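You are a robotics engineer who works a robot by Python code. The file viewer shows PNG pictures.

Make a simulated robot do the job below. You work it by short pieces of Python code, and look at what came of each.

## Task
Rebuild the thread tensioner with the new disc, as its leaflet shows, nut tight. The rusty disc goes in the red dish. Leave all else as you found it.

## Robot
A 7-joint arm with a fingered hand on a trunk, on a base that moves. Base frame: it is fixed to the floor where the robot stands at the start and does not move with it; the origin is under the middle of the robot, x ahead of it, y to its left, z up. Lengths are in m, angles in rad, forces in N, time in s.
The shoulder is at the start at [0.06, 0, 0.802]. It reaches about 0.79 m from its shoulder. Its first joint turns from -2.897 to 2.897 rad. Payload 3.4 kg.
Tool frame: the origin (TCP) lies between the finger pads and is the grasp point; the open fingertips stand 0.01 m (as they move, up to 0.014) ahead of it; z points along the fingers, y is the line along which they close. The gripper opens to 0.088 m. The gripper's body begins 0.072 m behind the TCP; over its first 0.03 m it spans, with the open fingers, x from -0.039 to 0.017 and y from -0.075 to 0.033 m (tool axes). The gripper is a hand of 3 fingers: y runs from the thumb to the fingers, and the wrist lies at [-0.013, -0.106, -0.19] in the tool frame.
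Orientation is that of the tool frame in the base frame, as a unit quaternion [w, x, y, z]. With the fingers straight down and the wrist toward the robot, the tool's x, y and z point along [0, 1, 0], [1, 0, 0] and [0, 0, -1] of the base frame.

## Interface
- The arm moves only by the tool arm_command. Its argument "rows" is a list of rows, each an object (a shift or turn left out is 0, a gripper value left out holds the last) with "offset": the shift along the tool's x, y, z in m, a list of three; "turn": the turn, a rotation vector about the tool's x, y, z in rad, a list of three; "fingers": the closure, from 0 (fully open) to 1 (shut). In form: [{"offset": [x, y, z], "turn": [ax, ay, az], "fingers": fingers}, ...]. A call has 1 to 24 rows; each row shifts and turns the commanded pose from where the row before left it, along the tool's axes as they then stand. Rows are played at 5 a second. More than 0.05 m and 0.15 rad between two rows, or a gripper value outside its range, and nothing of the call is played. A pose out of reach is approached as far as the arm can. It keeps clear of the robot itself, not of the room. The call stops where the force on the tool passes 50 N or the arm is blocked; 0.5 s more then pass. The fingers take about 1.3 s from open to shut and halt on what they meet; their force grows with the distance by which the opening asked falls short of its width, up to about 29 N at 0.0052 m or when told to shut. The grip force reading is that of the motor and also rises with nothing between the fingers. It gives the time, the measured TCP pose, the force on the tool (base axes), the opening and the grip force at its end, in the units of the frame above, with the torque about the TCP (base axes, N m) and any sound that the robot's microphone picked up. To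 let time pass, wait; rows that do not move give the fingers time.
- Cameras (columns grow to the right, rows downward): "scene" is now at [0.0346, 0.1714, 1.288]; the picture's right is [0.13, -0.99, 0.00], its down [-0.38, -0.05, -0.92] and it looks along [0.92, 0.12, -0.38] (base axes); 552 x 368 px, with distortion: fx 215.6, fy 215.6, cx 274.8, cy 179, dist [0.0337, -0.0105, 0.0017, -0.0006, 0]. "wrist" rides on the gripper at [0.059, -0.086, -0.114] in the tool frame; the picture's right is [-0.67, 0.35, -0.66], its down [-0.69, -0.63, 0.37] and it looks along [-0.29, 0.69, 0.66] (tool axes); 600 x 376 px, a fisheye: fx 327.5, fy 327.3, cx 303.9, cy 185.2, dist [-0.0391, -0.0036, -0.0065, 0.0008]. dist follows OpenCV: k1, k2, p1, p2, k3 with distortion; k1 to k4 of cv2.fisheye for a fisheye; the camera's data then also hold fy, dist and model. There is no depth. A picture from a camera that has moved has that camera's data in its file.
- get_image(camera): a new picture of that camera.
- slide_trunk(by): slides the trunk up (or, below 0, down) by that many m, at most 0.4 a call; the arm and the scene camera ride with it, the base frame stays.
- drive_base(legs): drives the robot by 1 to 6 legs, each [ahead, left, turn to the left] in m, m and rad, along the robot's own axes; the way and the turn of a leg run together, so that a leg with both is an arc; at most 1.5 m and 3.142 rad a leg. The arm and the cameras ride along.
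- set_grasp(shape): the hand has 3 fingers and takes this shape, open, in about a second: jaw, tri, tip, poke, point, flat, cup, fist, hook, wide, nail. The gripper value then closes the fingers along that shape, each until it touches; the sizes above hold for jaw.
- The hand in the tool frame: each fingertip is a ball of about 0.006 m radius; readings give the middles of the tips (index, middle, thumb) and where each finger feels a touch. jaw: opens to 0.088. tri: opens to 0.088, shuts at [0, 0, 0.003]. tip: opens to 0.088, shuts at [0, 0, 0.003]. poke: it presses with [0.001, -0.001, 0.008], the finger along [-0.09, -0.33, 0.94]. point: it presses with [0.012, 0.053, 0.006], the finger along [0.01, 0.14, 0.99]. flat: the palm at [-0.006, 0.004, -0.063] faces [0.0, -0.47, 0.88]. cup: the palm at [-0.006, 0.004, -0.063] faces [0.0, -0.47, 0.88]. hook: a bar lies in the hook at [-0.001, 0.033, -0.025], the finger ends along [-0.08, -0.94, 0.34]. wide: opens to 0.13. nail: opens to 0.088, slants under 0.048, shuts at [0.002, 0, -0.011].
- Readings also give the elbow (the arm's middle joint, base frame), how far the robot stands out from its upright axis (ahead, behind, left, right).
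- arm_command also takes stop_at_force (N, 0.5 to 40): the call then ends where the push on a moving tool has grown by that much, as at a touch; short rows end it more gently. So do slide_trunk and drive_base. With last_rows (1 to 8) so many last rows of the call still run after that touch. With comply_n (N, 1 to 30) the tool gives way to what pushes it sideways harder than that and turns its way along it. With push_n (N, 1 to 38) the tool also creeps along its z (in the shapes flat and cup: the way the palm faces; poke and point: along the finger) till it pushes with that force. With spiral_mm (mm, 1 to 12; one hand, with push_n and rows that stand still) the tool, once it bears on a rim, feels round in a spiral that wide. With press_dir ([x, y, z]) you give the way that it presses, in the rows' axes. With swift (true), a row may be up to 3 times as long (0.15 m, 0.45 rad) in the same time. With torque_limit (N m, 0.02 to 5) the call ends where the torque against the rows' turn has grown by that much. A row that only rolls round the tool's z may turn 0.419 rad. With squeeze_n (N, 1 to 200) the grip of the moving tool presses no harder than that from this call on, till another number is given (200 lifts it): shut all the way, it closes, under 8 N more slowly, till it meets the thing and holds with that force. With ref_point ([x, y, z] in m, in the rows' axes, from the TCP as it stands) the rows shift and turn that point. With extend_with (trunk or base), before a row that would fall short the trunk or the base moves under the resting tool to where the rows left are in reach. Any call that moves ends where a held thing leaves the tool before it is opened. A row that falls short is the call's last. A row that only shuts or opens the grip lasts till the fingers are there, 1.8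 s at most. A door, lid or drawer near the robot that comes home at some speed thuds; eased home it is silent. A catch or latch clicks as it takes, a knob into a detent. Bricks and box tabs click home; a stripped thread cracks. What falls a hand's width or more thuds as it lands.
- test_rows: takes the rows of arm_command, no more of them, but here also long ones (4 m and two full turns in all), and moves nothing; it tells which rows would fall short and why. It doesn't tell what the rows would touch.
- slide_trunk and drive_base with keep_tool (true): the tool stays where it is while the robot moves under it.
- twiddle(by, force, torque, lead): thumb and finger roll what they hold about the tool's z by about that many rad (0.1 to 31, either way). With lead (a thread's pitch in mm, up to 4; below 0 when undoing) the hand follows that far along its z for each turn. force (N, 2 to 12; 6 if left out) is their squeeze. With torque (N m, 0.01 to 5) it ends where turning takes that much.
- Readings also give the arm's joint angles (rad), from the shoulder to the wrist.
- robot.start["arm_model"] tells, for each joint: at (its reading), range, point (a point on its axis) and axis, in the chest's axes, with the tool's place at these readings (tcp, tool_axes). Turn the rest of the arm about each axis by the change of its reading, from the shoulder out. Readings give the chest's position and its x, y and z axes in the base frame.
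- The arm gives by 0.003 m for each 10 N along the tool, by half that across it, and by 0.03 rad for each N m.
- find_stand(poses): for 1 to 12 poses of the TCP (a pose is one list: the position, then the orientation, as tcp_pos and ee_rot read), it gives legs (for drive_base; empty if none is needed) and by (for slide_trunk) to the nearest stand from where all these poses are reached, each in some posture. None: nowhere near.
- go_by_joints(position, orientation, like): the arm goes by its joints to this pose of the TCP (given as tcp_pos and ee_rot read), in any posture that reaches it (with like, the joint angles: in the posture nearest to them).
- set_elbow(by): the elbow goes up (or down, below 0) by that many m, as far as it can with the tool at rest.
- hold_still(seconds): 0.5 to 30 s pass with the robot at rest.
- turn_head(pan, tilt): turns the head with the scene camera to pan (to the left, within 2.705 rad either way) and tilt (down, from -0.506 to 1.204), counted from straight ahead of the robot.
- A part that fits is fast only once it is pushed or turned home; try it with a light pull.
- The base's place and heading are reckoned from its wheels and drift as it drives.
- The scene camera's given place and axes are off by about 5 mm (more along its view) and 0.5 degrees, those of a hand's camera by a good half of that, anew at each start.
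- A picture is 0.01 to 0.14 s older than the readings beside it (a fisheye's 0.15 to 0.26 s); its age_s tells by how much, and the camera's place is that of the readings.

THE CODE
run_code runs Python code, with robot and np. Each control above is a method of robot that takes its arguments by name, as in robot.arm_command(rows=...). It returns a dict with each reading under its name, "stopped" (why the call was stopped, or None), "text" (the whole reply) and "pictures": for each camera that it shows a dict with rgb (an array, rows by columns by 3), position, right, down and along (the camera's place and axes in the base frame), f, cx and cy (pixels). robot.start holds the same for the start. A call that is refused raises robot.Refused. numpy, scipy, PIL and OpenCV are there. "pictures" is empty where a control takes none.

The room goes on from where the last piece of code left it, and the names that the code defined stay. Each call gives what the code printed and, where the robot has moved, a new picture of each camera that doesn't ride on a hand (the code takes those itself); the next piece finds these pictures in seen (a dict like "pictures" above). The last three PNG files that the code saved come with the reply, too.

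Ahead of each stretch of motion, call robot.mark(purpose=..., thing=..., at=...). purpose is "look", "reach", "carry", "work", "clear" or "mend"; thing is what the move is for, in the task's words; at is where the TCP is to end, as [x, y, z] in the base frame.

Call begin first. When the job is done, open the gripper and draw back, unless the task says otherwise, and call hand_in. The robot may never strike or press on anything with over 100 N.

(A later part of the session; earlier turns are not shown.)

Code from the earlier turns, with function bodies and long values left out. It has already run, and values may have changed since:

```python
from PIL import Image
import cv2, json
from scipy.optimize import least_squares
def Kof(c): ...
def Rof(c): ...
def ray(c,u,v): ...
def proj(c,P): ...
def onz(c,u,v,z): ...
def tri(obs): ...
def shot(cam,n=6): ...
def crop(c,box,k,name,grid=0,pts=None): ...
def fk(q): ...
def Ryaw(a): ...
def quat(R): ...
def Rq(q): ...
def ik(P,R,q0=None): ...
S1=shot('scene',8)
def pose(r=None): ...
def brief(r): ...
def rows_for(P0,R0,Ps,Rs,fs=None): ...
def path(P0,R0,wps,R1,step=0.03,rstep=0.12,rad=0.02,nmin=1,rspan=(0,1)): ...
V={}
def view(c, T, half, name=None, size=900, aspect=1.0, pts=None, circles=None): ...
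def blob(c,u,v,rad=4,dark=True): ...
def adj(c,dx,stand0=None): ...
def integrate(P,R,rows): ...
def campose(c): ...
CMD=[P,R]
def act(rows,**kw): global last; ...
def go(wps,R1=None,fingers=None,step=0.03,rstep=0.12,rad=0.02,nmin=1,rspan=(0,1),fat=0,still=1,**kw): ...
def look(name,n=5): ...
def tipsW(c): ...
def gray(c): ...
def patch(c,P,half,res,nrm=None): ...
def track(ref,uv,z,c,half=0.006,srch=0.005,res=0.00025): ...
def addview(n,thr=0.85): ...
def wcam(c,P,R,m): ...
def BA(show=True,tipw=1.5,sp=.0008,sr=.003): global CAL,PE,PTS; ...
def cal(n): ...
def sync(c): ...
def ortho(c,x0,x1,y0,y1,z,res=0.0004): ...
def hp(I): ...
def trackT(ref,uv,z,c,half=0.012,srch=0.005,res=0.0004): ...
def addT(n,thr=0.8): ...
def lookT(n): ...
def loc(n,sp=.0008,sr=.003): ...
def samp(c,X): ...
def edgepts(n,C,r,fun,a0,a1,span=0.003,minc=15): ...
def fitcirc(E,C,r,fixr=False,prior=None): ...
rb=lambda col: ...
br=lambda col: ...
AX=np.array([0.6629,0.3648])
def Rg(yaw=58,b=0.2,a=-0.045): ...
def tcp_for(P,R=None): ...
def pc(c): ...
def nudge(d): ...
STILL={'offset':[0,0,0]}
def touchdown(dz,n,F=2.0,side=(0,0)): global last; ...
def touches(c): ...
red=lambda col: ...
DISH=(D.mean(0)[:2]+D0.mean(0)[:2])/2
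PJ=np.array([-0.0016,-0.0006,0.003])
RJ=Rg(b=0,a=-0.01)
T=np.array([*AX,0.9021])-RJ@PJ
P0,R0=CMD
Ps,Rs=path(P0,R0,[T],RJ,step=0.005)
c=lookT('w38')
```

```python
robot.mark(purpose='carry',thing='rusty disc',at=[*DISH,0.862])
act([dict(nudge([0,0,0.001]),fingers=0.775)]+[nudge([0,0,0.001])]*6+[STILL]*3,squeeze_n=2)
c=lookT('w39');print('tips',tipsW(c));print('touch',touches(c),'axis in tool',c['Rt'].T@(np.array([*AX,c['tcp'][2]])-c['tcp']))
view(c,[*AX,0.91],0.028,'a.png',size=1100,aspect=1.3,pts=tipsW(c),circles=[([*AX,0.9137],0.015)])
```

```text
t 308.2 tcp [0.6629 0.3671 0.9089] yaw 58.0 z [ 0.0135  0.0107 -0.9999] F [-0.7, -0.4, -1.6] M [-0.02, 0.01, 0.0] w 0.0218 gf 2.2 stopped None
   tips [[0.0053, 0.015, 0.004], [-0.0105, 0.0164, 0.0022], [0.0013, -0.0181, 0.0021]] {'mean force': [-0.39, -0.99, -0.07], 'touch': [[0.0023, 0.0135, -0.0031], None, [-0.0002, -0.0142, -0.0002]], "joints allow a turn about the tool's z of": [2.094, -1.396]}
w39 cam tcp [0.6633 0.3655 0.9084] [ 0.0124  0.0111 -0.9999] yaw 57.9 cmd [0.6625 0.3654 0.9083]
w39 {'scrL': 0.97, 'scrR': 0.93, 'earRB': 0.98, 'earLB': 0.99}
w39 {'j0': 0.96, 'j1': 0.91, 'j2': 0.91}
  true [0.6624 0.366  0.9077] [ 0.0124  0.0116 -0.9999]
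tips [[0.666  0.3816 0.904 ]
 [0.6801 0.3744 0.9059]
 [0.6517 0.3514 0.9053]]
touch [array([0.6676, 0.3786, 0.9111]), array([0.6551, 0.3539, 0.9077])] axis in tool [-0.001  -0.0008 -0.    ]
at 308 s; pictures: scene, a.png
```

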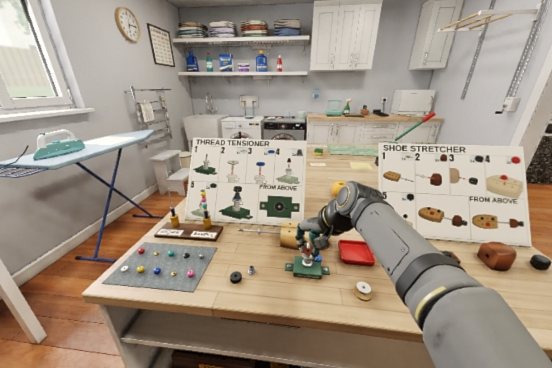

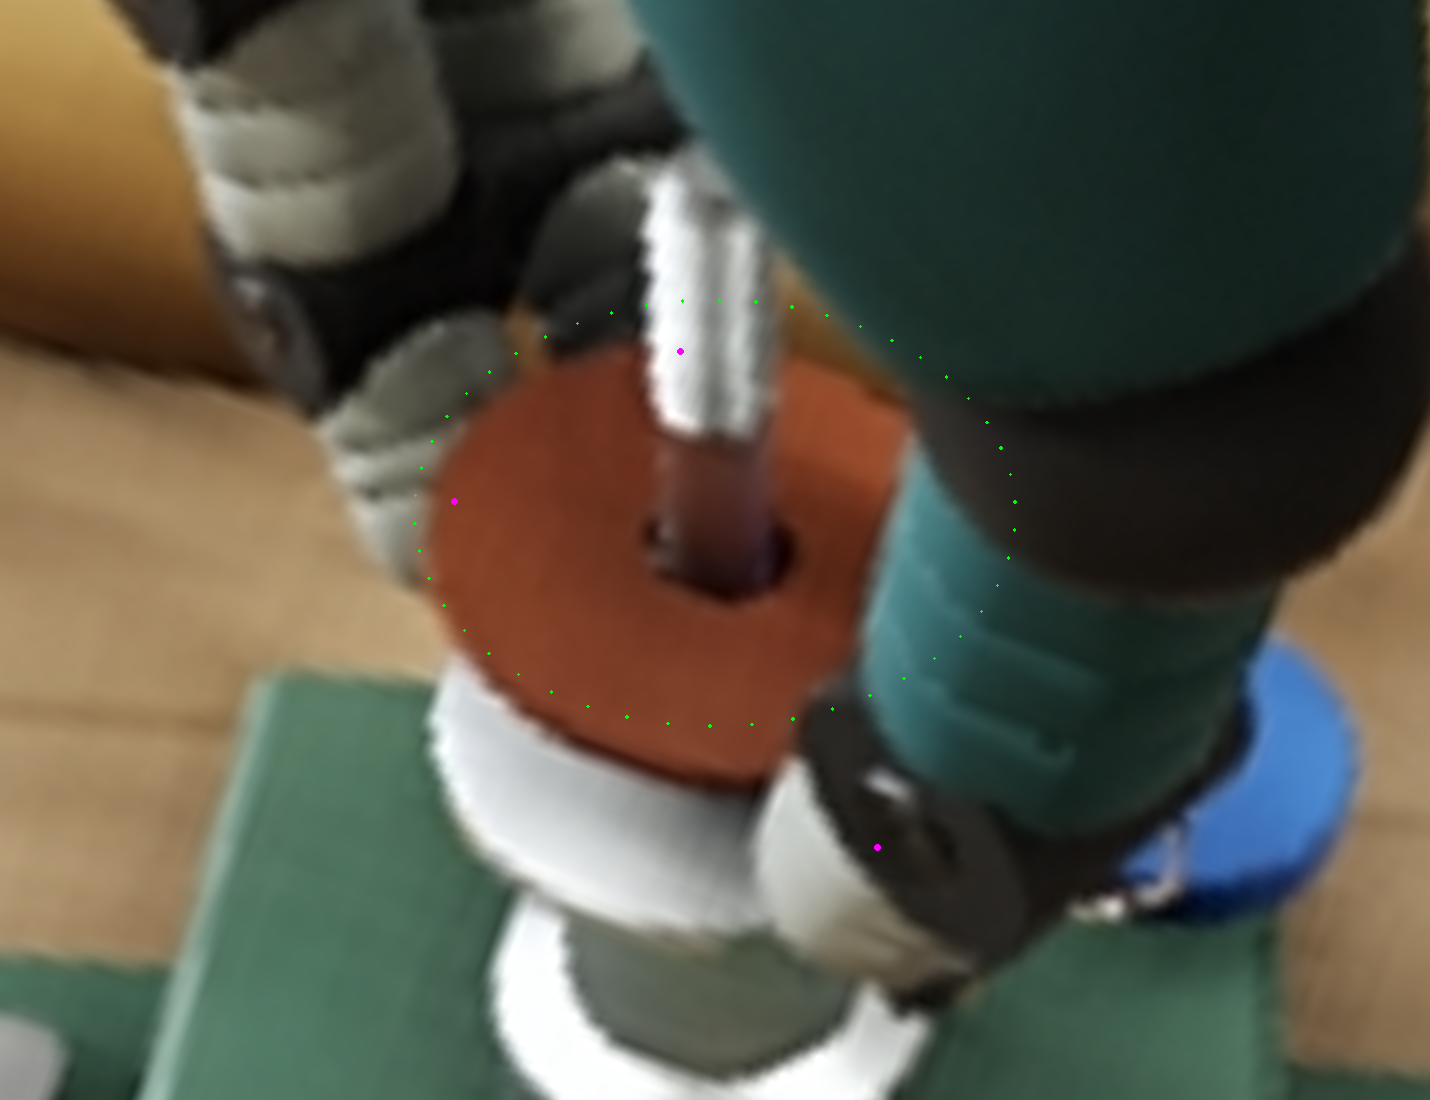

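```python
rows=[nudge([-0.0002,-0.0004,0.001])]*2+[nudge([0,0,0.0016])]*10+[STILL]*3
act(rows,stop_at_force=3)
c=lookT('w40');print('tips',tipsW(c));print('touch',touches(c),'axis in tool',c['Rt'].T@(np.array([*AX,c['tcp'][2]])-c['tcp']))
view(c,[*AX,0.922],0.028,'a.png',size=1100,aspect=1.3,pts=tipsW(c),circles=[([*AX,c['tcp'][2]+0.002],0.015)])
```

```text
t 311.9 tcp [0.6603 0.366  0.9265] yaw 58.0 z [ 0.0099  0.02   -0.9997] F [-1.3, -0.1, 0.7] M [0.0, 0.05, 0.02] w 0.0192 gf 1.1 stopped None
   tips [[0.0046, 0.013, 0.0036], [-0.01, 0.0151, 0.0035], [0.0002, -0.0173, 0.0034]] {'mean force': [-1.09, -0.7, -0.51], 'touch': [None, None, [-0.0012, -0.013, -0.0002]], "joints allow a turn about the tool's z of": [2.094, -1.222]}
w40 cam tcp [0.6614 0.3662 0.9275] [ 0.0101  0.0197 -0.9998] yaw 57.9 cmd [0.6621 0.3646 0.9263]
w40 {'scrL': 0.97, 'scrR': 0.95, 'earRB': 0.98, 'earLB': 1.0}
w40 {'j0': 0.95, 'j1': 0.93, 'j2': 0.93, 'j4': 0.98}
  true [0.6614 0.3655 0.9263] [ 0.0103  0.0191 -0.9998]
tips [[0.6644 0.379  0.923 ]
 [0.6779 0.373  0.9231]
 [0.652  0.351  0.9225]]
touch [array([0.6555, 0.3538, 0.9262])] axis in tool [-0.0016  0.0002  0.    ]
at 312 s; pictures: scene, a.png
```

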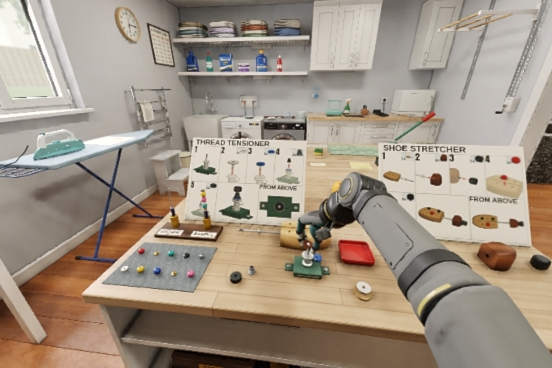

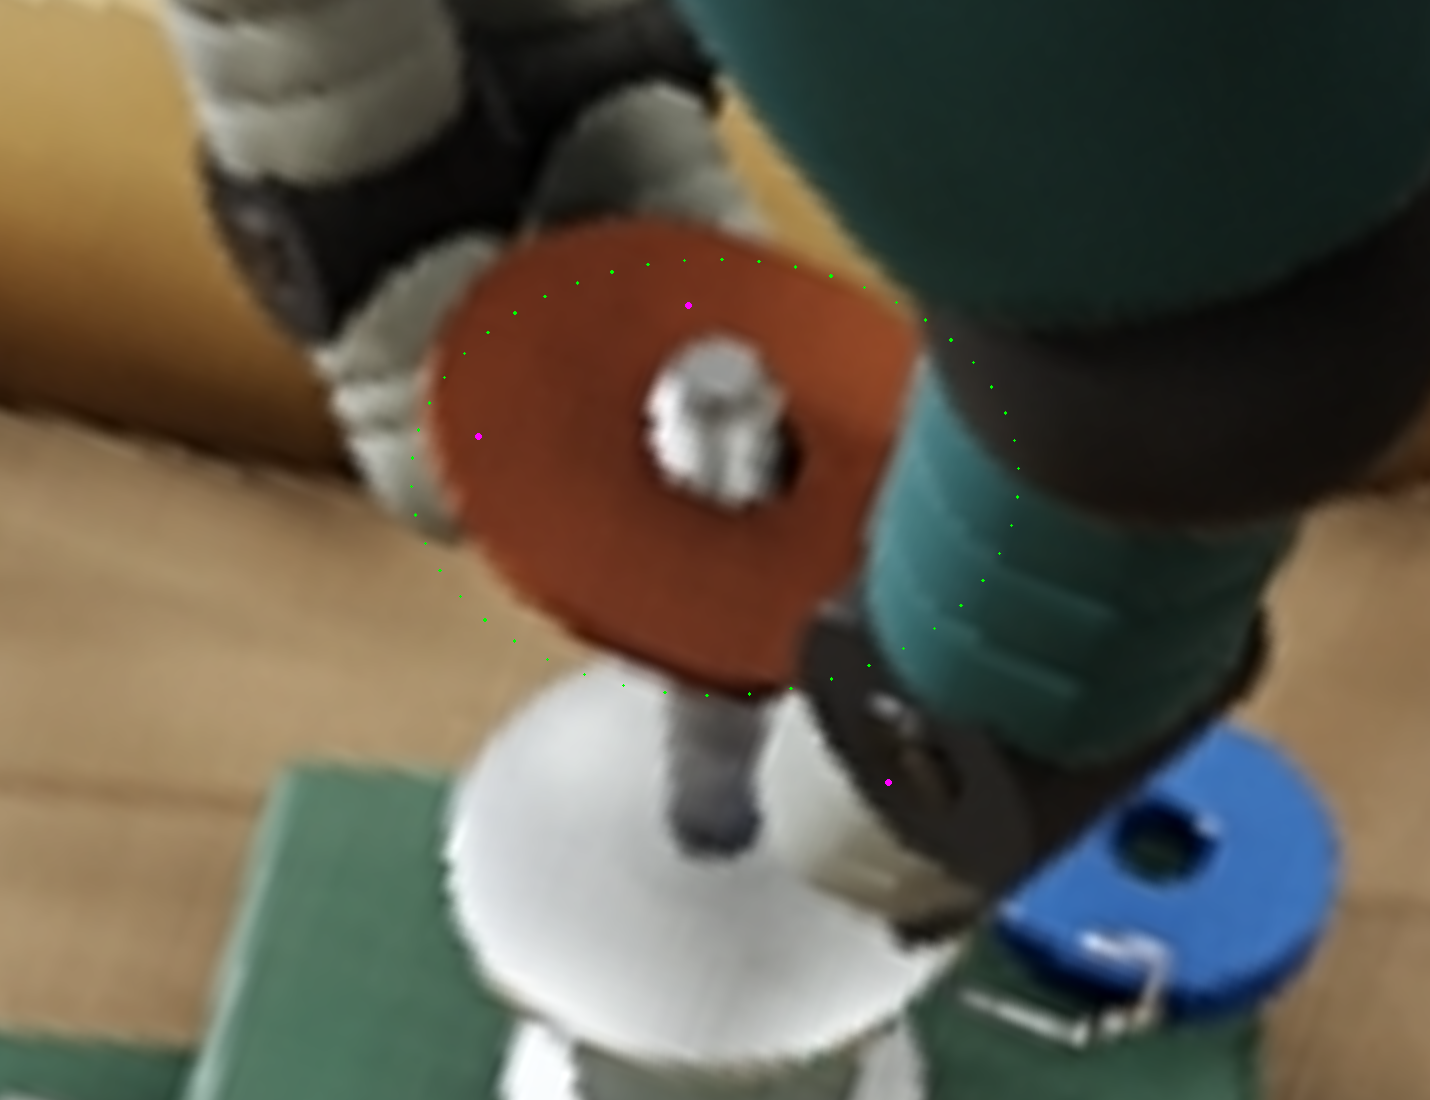

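```python
rows=[nudge([-0.0001,-0.0002,0.0012])]*3+[nudge([0,0,0.0012])]*5+[nudge([0,0,0.003])]*3+[STILL]*2
act(rows)
c=lookT('w41');print('tips',tipsW(c));print('touch',touches(c))
view(c,[*AX,0.94],0.03,'a.png',size=1100,aspect=1.3,pts=tipsW(c),circles=[([*AX,c['tcp'][2]+0.003],0.015)])
s=shot('scene');crop(s,(280,205,345,285),12,'b.png',10)
```

```text
t 314.8 tcp [0.6613 0.3629 0.9427] yaw 58.0 z [ 0.0099  0.02   -0.9997] F [-0.1, -0.1, 0.6] M [0.01, -0.01, -0.01] w 0.0198 gf 0.1 stopped stopped in row 13: the held thing left the tool; the commanded pose is now the measured one
   tips [[0.0051, 0.0143, 0.003], [-0.0098, 0.0161, 0.0028], [-0.0001, -0.0161, 0.002]] {'mean force': [-0.51, 0.8, -0.23], "joints allow a turn about the tool's z of": [1.92, -1.222], 'stopped in row 13': 'the held thing left the tool; the commanded pose is now the measured one'}
clock: 314.8
tcp_pos: [0.6613, 0.3629, 0.9427]
ee_rot: [0.002, 0.276, 0.961, 0.011]
force: [-0.1, -0.1, 0.6]
mean force: [-0.51, 0.8, -0.23]
moment: [0.01, -0.01, -0.01]
gripper_width: 0.0198
grip_force: 0.1
shape: jaw
fingertips: [[0.0051, 0.0143, 0.003], [-0.0098, 0.0161, 0.0028], [-0.0001, -0.0161, 0.002]]
joint angles: [-0.124, 0.037, 0.056, 1.422, 0.358, 1.117, -0.597]
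elbow: [0.343, 0.1267, 1.0563]
joints allow a turn about the tool's z of: [1.92, -1.222]
trunk travel left (down, up): [-0.275, 0.315]
robot x, y, heading: [0.2497, 0.0837, 0.296]
stands out: [0.524, 0.255, 0.279, 0.255]
chest position: [0.2467, 0.0874, 0.8017]
chest axes: [[0.9564, 0.2922, 0.0004], [-0.2922, 0.9564, -0.0007], [-0.0006, 0.0005, 1.0]]
head pan, tilt: [0.129, 0.393]
stopped in row 13: the held thing left the tool; the commanded pose is now the measured one
w41 cam tcp [0.6594 0.3636 0.9441] [ 0.009   0.0183 -0.9998] yaw 57.9 cmd [0.6613 0.3629 0.9427]
w41 {'scrL': 0.97, 'earRF': 0.98, 'earLB': 0.99, 'mat': 0.98}
w41 {'j0': 0.96, 'j1': 0.95, 'j2': 0.95, 'j4': 0.98}
  true [0.6612 0.3639 0.9438] [ 0.01    0.0198 -0.9998]
tips [[0.6645 0.3788 0.9411]
 [0.6781 0.3724 0.9413]
 [0.6527 0.3502 0.9414]]
touch []
at 315 s; pictures: scene, a.png, b.png
```

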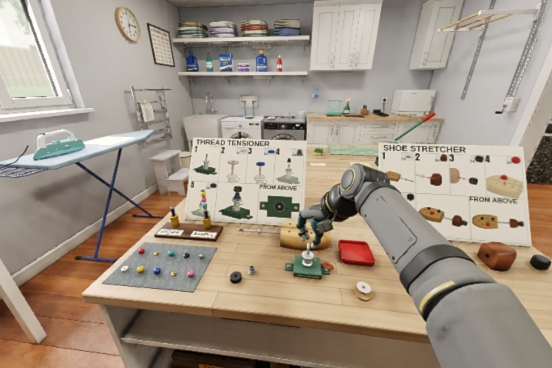

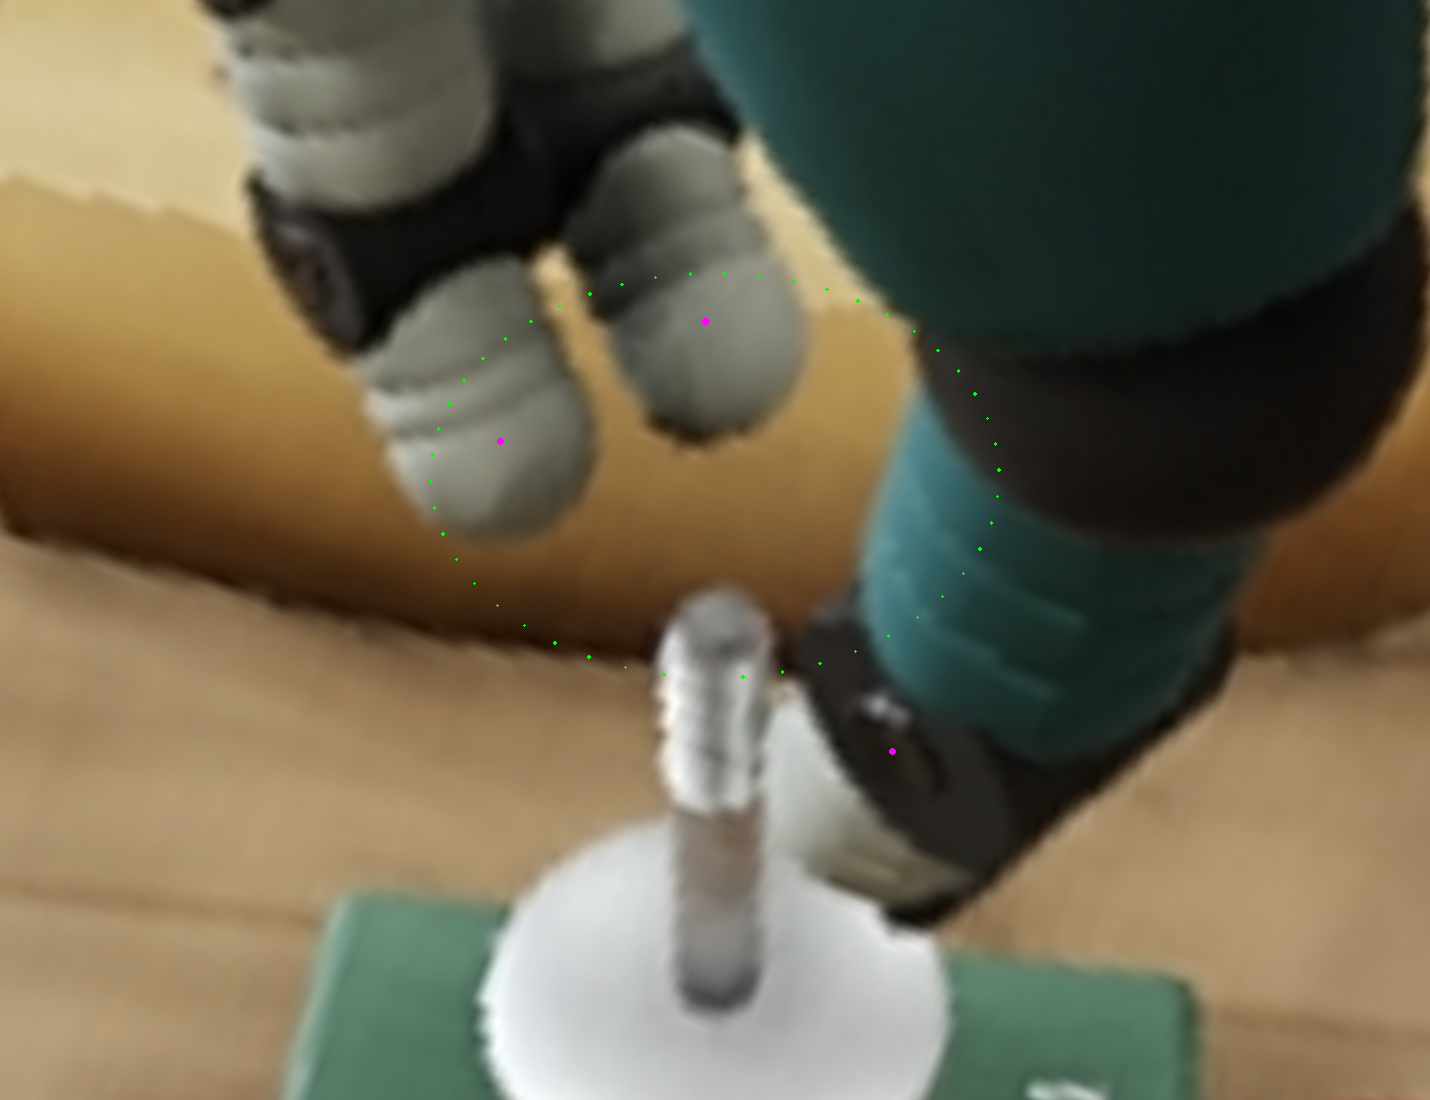

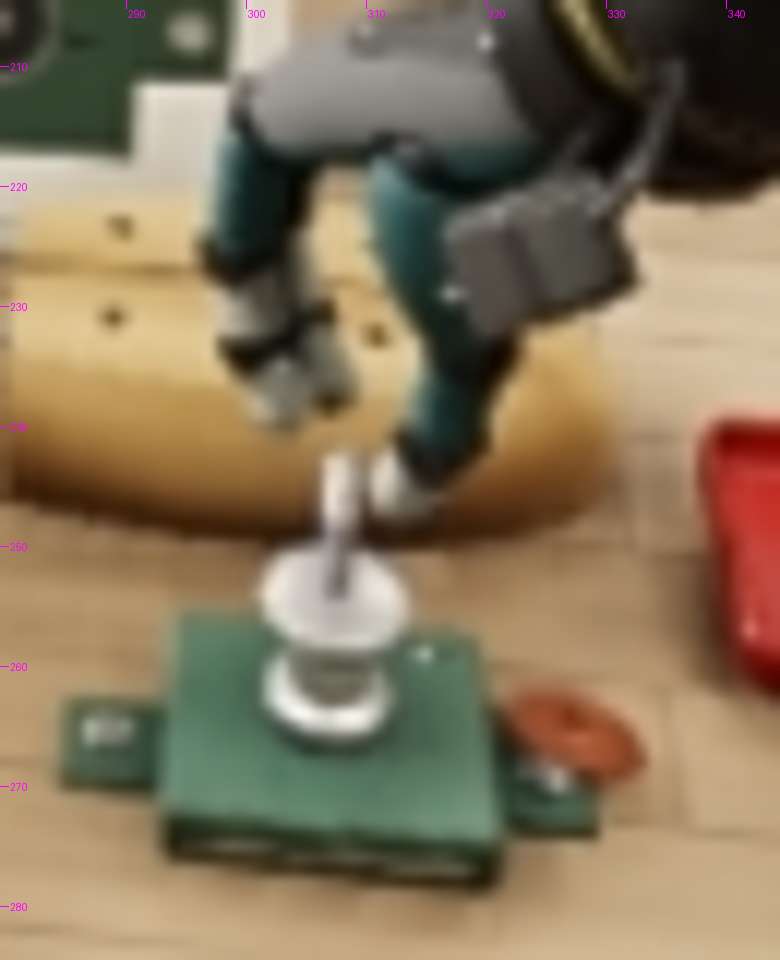

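```python
s=shot('scene',10);V['s2']=s
crop(s,(210,200,420,320),8,'a.png',10)
crop(V['w41'],(0,0,600,376),3,'b.png',20)
b=s['rgb'].astype(int);m=(b[...,2]-b[...,0]>35)&(b[...,2]-b[...,1]>20);m[:190]=0
n,lab,st,ce=cv2.connectedComponentsWithStats(m.astype(np.uint8));print([(np.round(ce[i]),st[i,4]) for i in range(1,n)])
Image.fromarray(s['rgb']).resize((1656,1104),Image.BICUBIC).save('c.png')
```

```text
[(array([102., 226.]), np.int32(14)), (array([ 95., 258.]), np.int32(4)), (array([157., 270.]), np.int32(39))]
at 315 s; pictures: a.png, b.png, c.png
```

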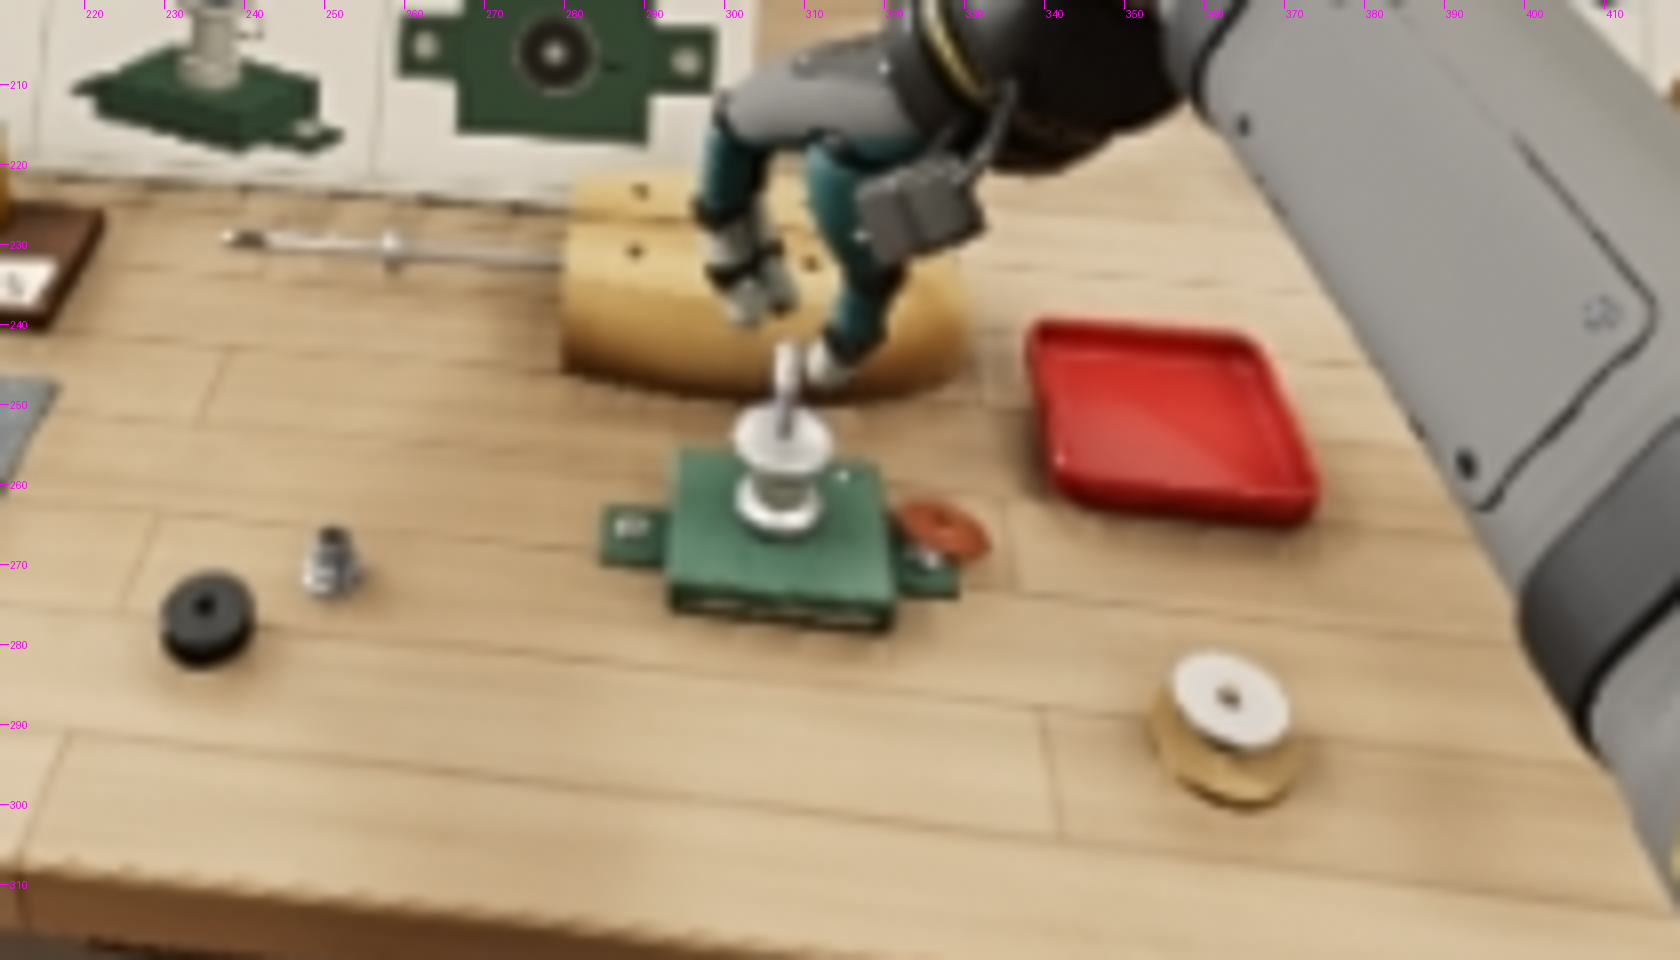

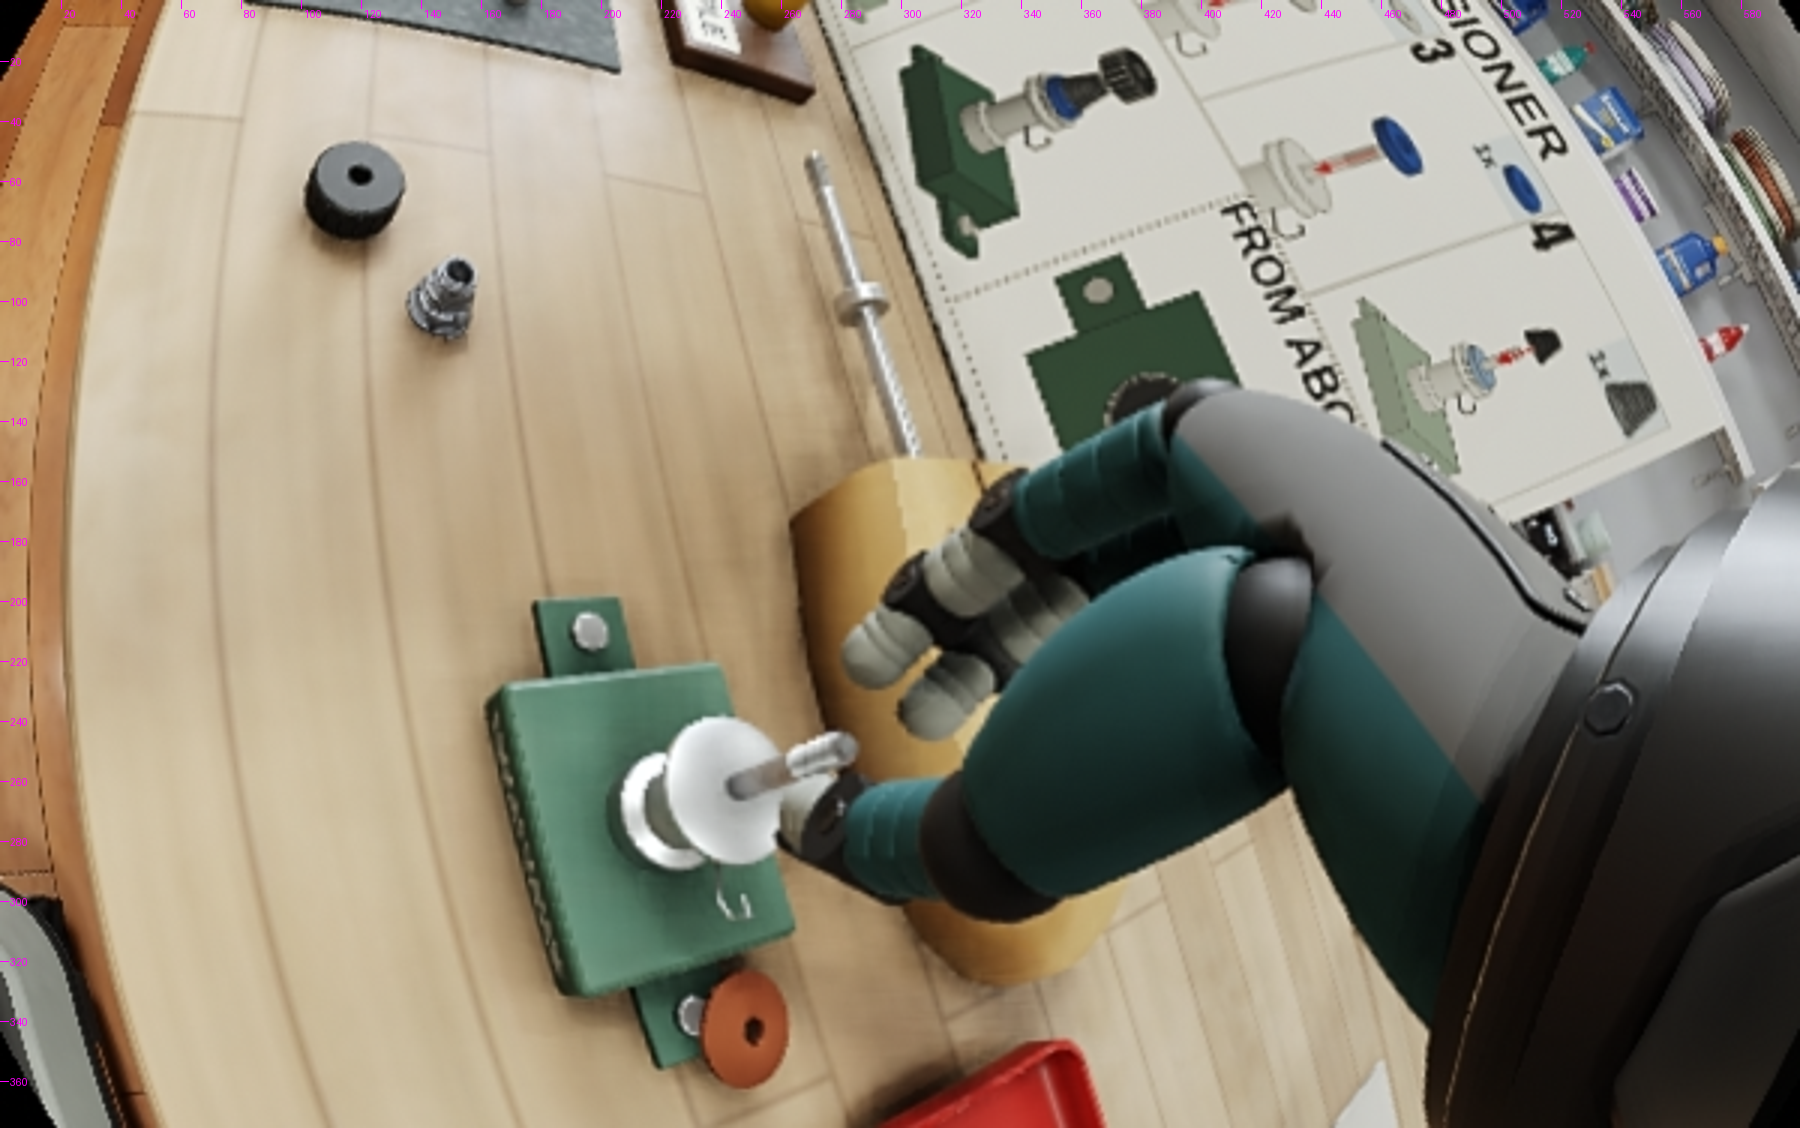

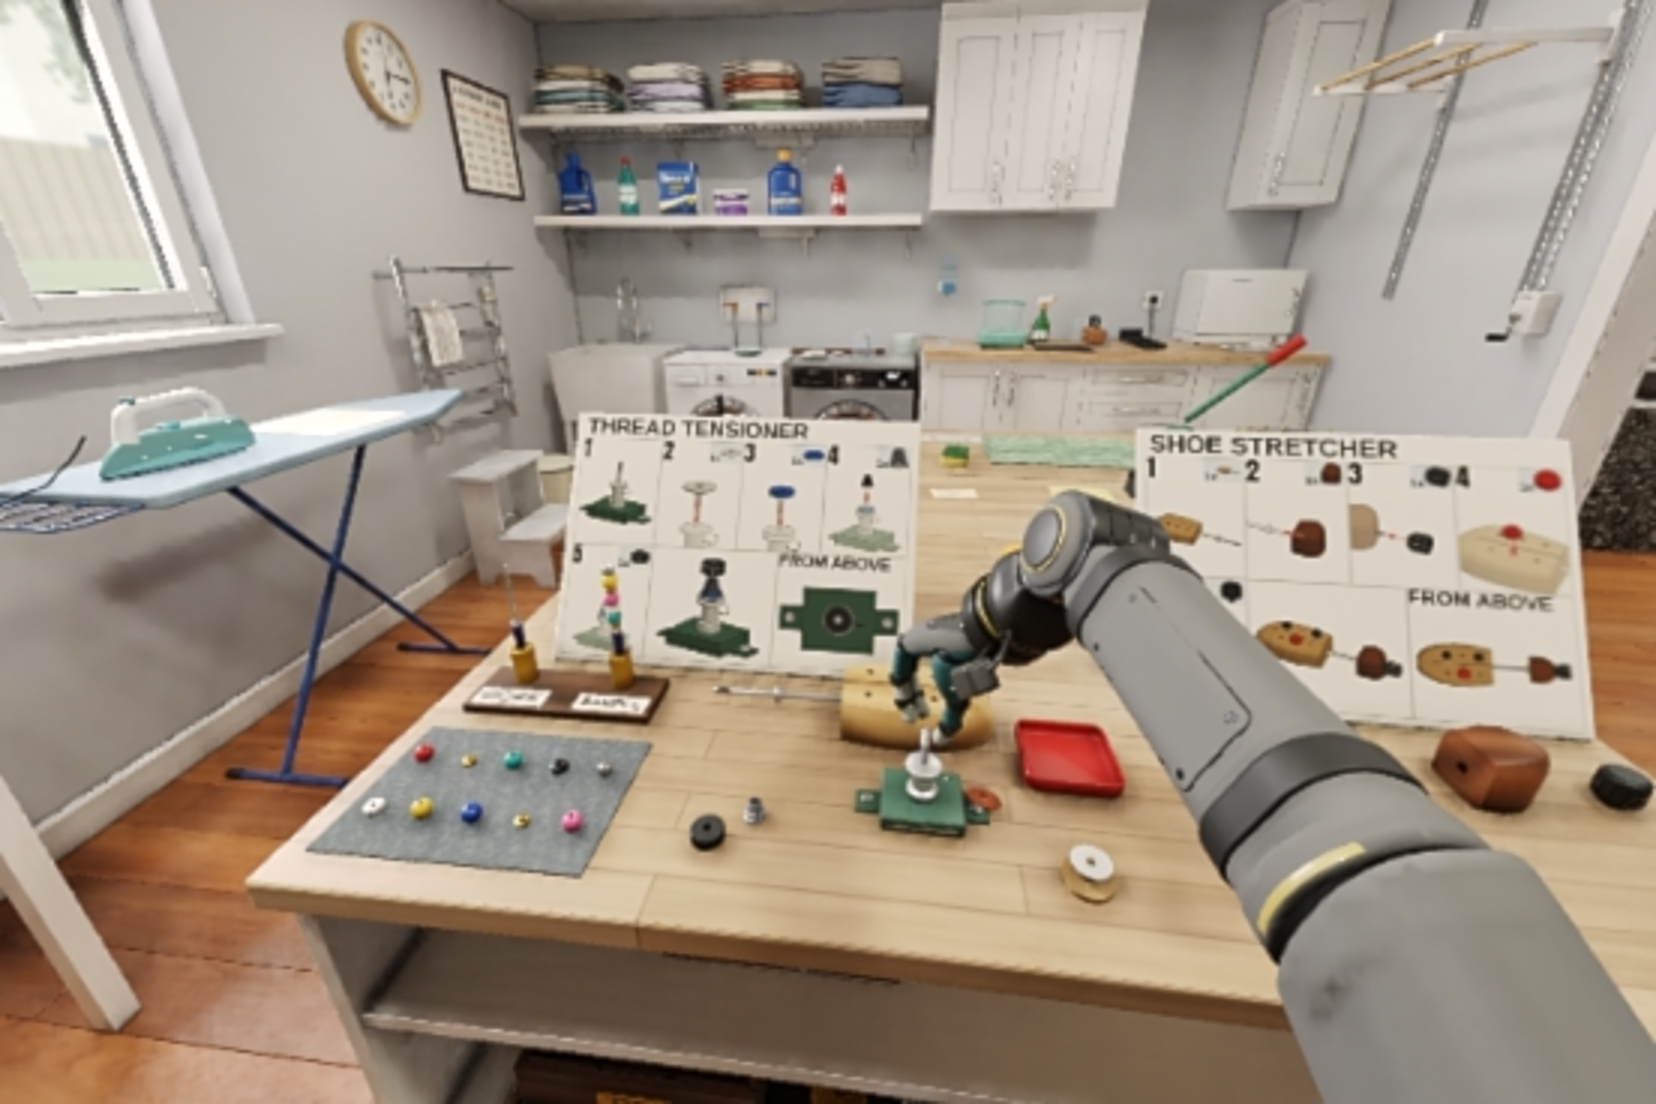

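```python
w=shot('wrist',8)
crop(w,(280,290,480,376),8,'a.png',10)
crop(s,(295,140,480,260),9,'b.png',10)
d=np.abs(s['rgb'].astype(int)-S1['rgb'].astype(int)).sum(2)
Image.fromarray(np.clip(d*4,0,255).astype(np.uint8)).resize((1656,1104),Image.NEAREST).save('c.png')
```

```text
at 315 s; pictures: a.png, b.png, c.png
```

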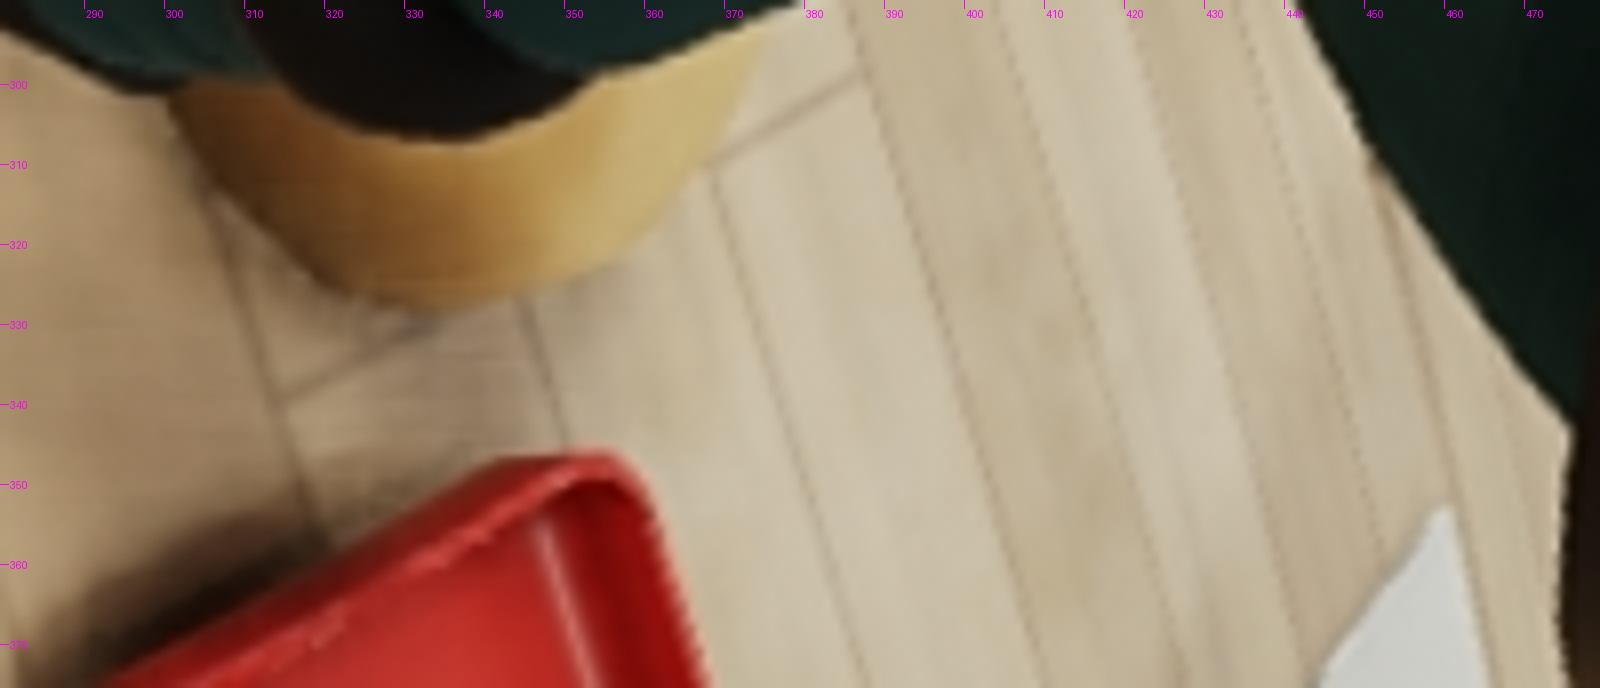

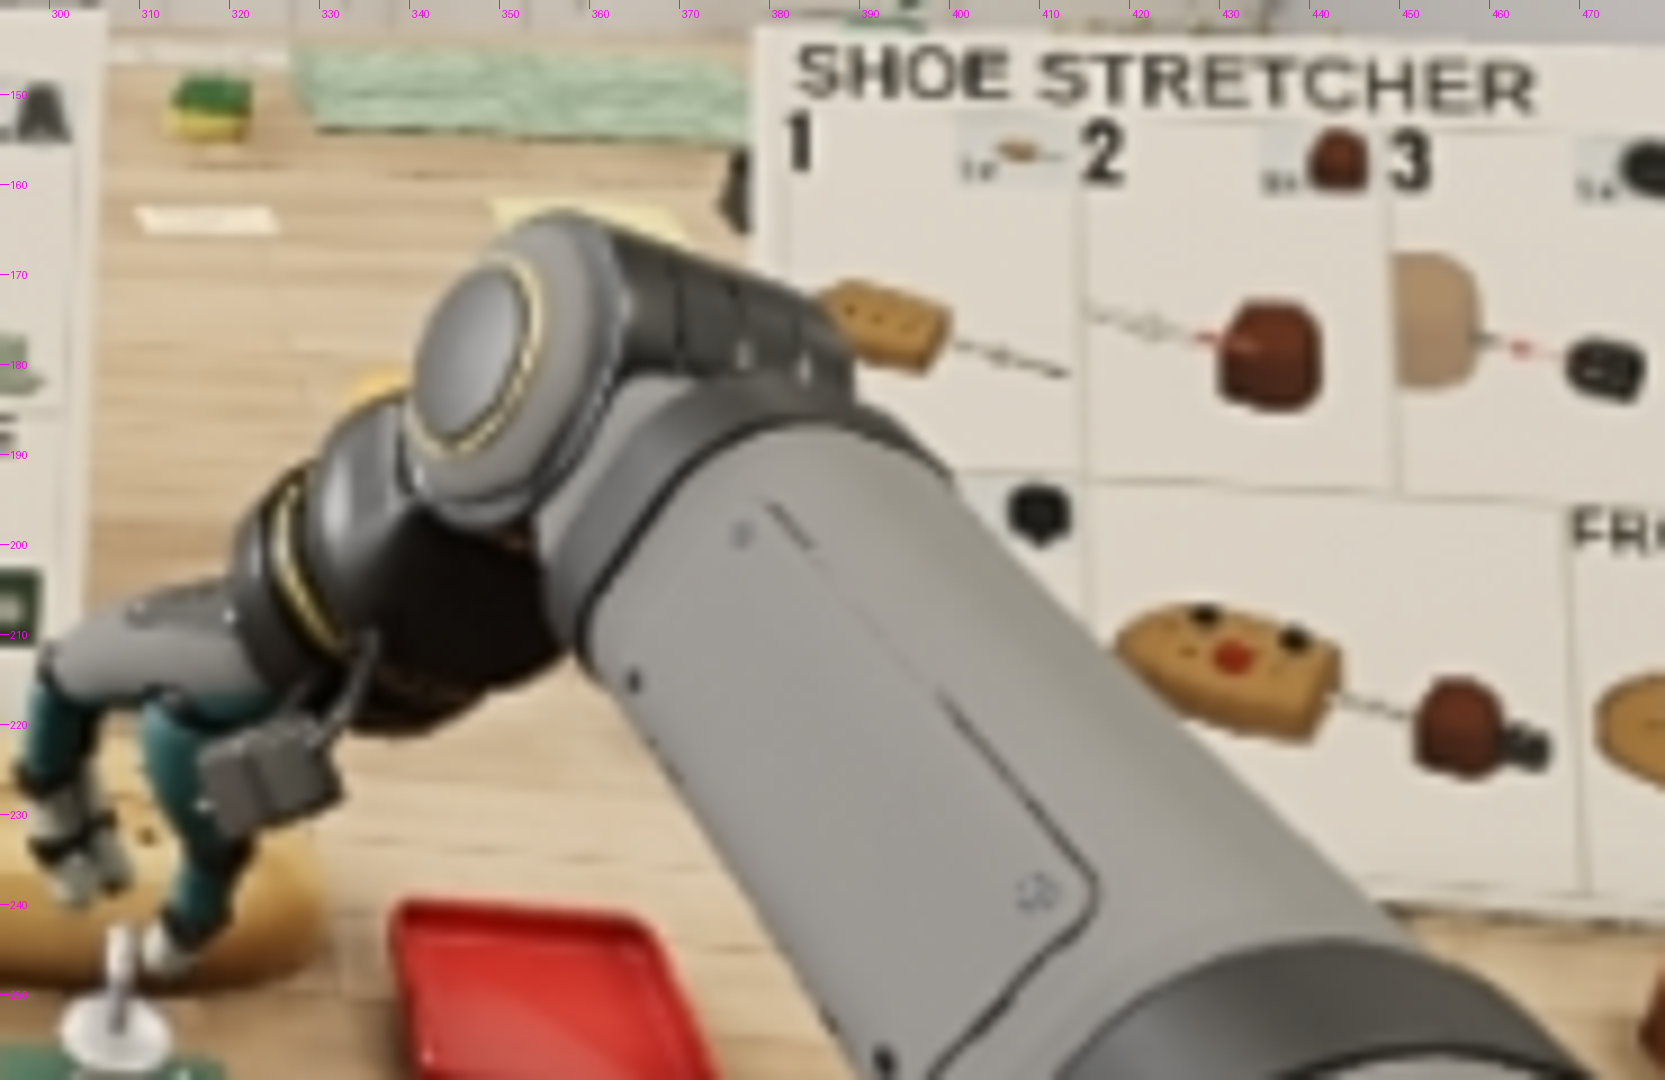

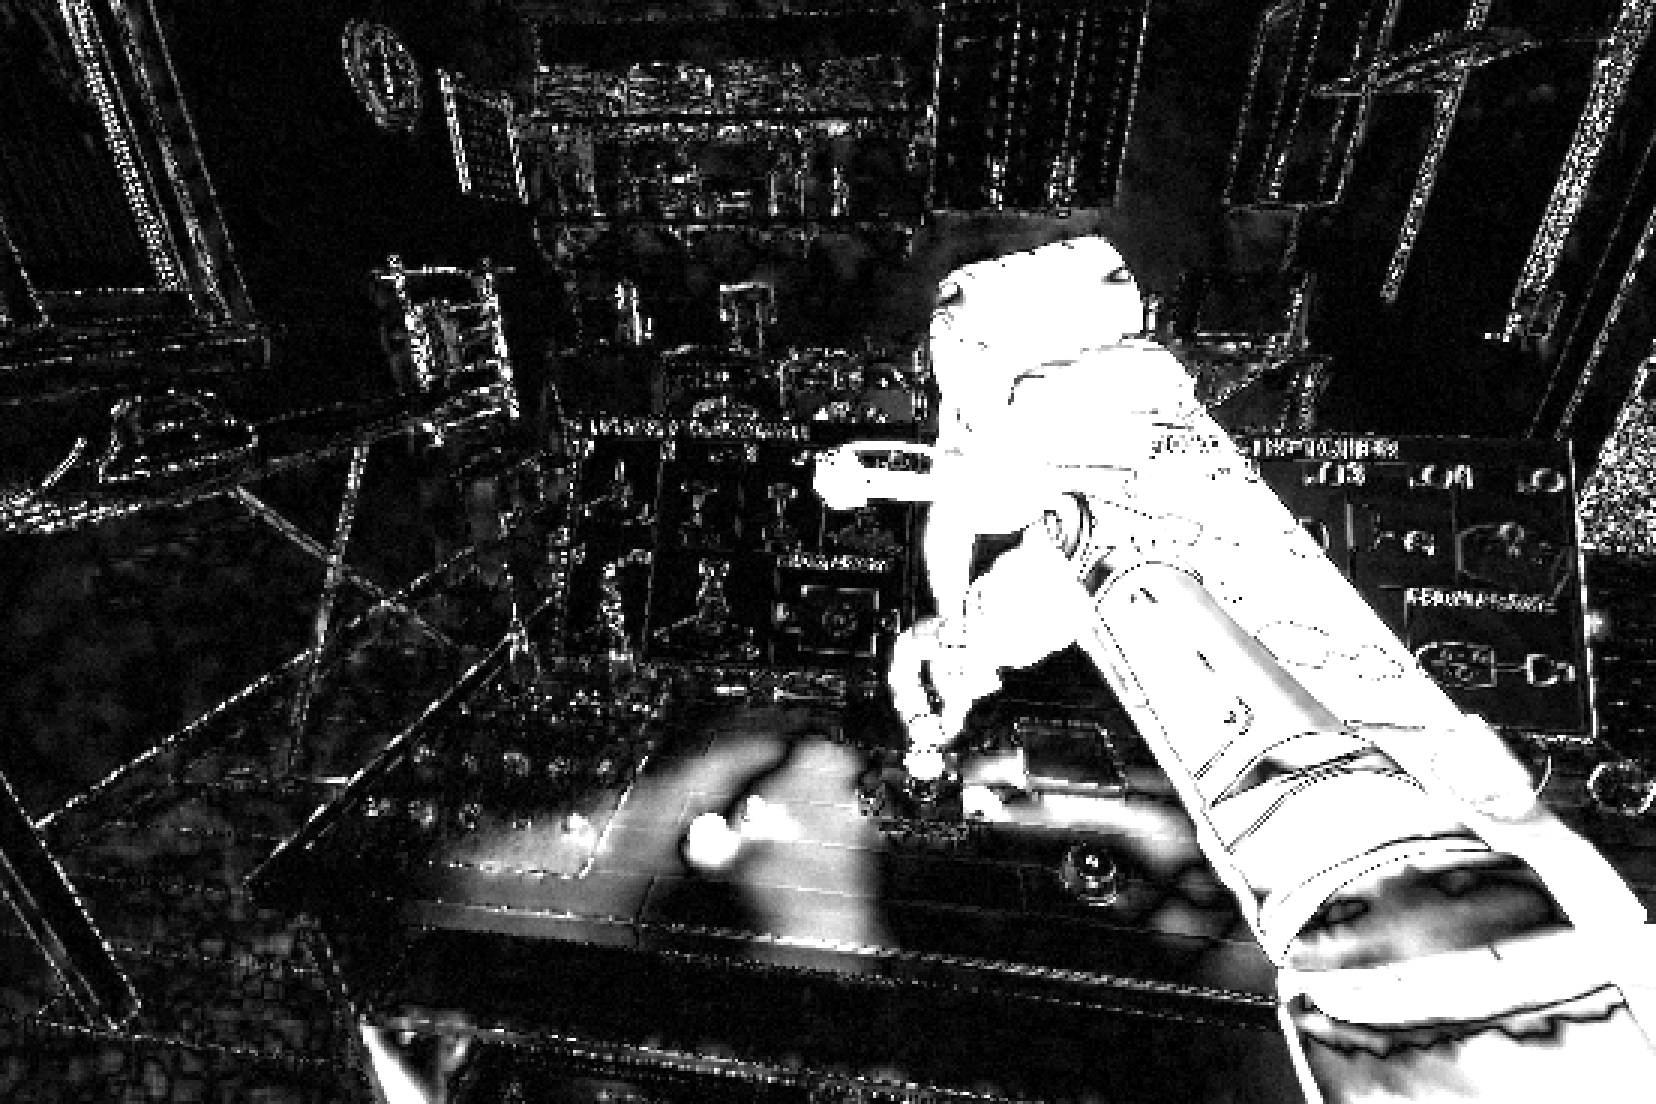

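```python
def contour(c,mask):
    cs,_=cv2.findContours(mask.astype(np.uint8),cv2.RETR_EXTERNAL,cv2.CHAIN_APPROX_NONE);return max(cs,key=len)[:,0].astype(float)
def subcontour(c,box,fun,thr,k=6):
    im=np.array(Image.fromarray(c['rgb']).crop(box).resize(((box[2]-box[0])*k,(box[3]-box[1])*k),Image.BICUBIC)).astype(float)
    q=contour(c,fun(im)>thr);return (q+0.5)/k-0.5+np.array(box[:2])
def fit3(E,C,r,n0=(0,0),prior=None):
    rays=[(*ray(c,*uv),w) for c,uv,w in E];O=np.array([x[0] for x in rays]);D=np.array([x[1] for x in rays]);Wt=np.array([x[2] for x in rays])
    def f(x):
        n=np.array([x[3],x[4],1]);n/=np.linalg.norm(n);t=((x[:3]-O)@n)/(D@n)
        res=(np.linalg.norm(O+D*t[:,None]-x[:3],axis=1)-r)/0.0003*Wt
        if prior is not None: res=np.r_[res,(x-np.r_[C,n0])/np.array(prior)]
        return res
    s=least_squares(f,[*C,*n0],loss='soft_l1',x_scale=[.001]*3+[.05]*2);return s.x,np.std(s.fun)*0.0003
rust=lambda im:(im[...,0]-im[...,1])/(im[...,0]+20)
cw=cal('w41');cs=cal('s2')
qw=subcontour(cw,(228,318,268,368),rust,0.33)[::8];qs=subcontour(cs,(319,258,337,273),rust,0.33)[::6]
E=[(cw,uv,1) for uv in qw]+[(cs,uv,0.4) for uv in qs]
print(tri([(cw,251.3,342.7),(cs,327,265)]))
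x,e=fit3(E,[0.69,0.315,0.856],0.015);print(x,e,np.degrees(np.arctan(np.hypot(x[3],x[4]))),np.degrees(np.arctan2(x[4],x[3])))
crop(cw,(195,295,285,376),12,'a.png',10,pts=qw)
crop(cs,(295,245,345,285),20,'b.png',10,pts=qs)
```

```text
(array([0.692 , 0.3171, 0.8569]), [0.0008113090032898229, 0.0008113090032898918])
[ 0.6901  0.3165  0.8564  0.2589 -0.105 ] 0.0003092553934355006 15.607952351801874 -22.06855859871357
at 315 s; pictures: a.png, b.png
```

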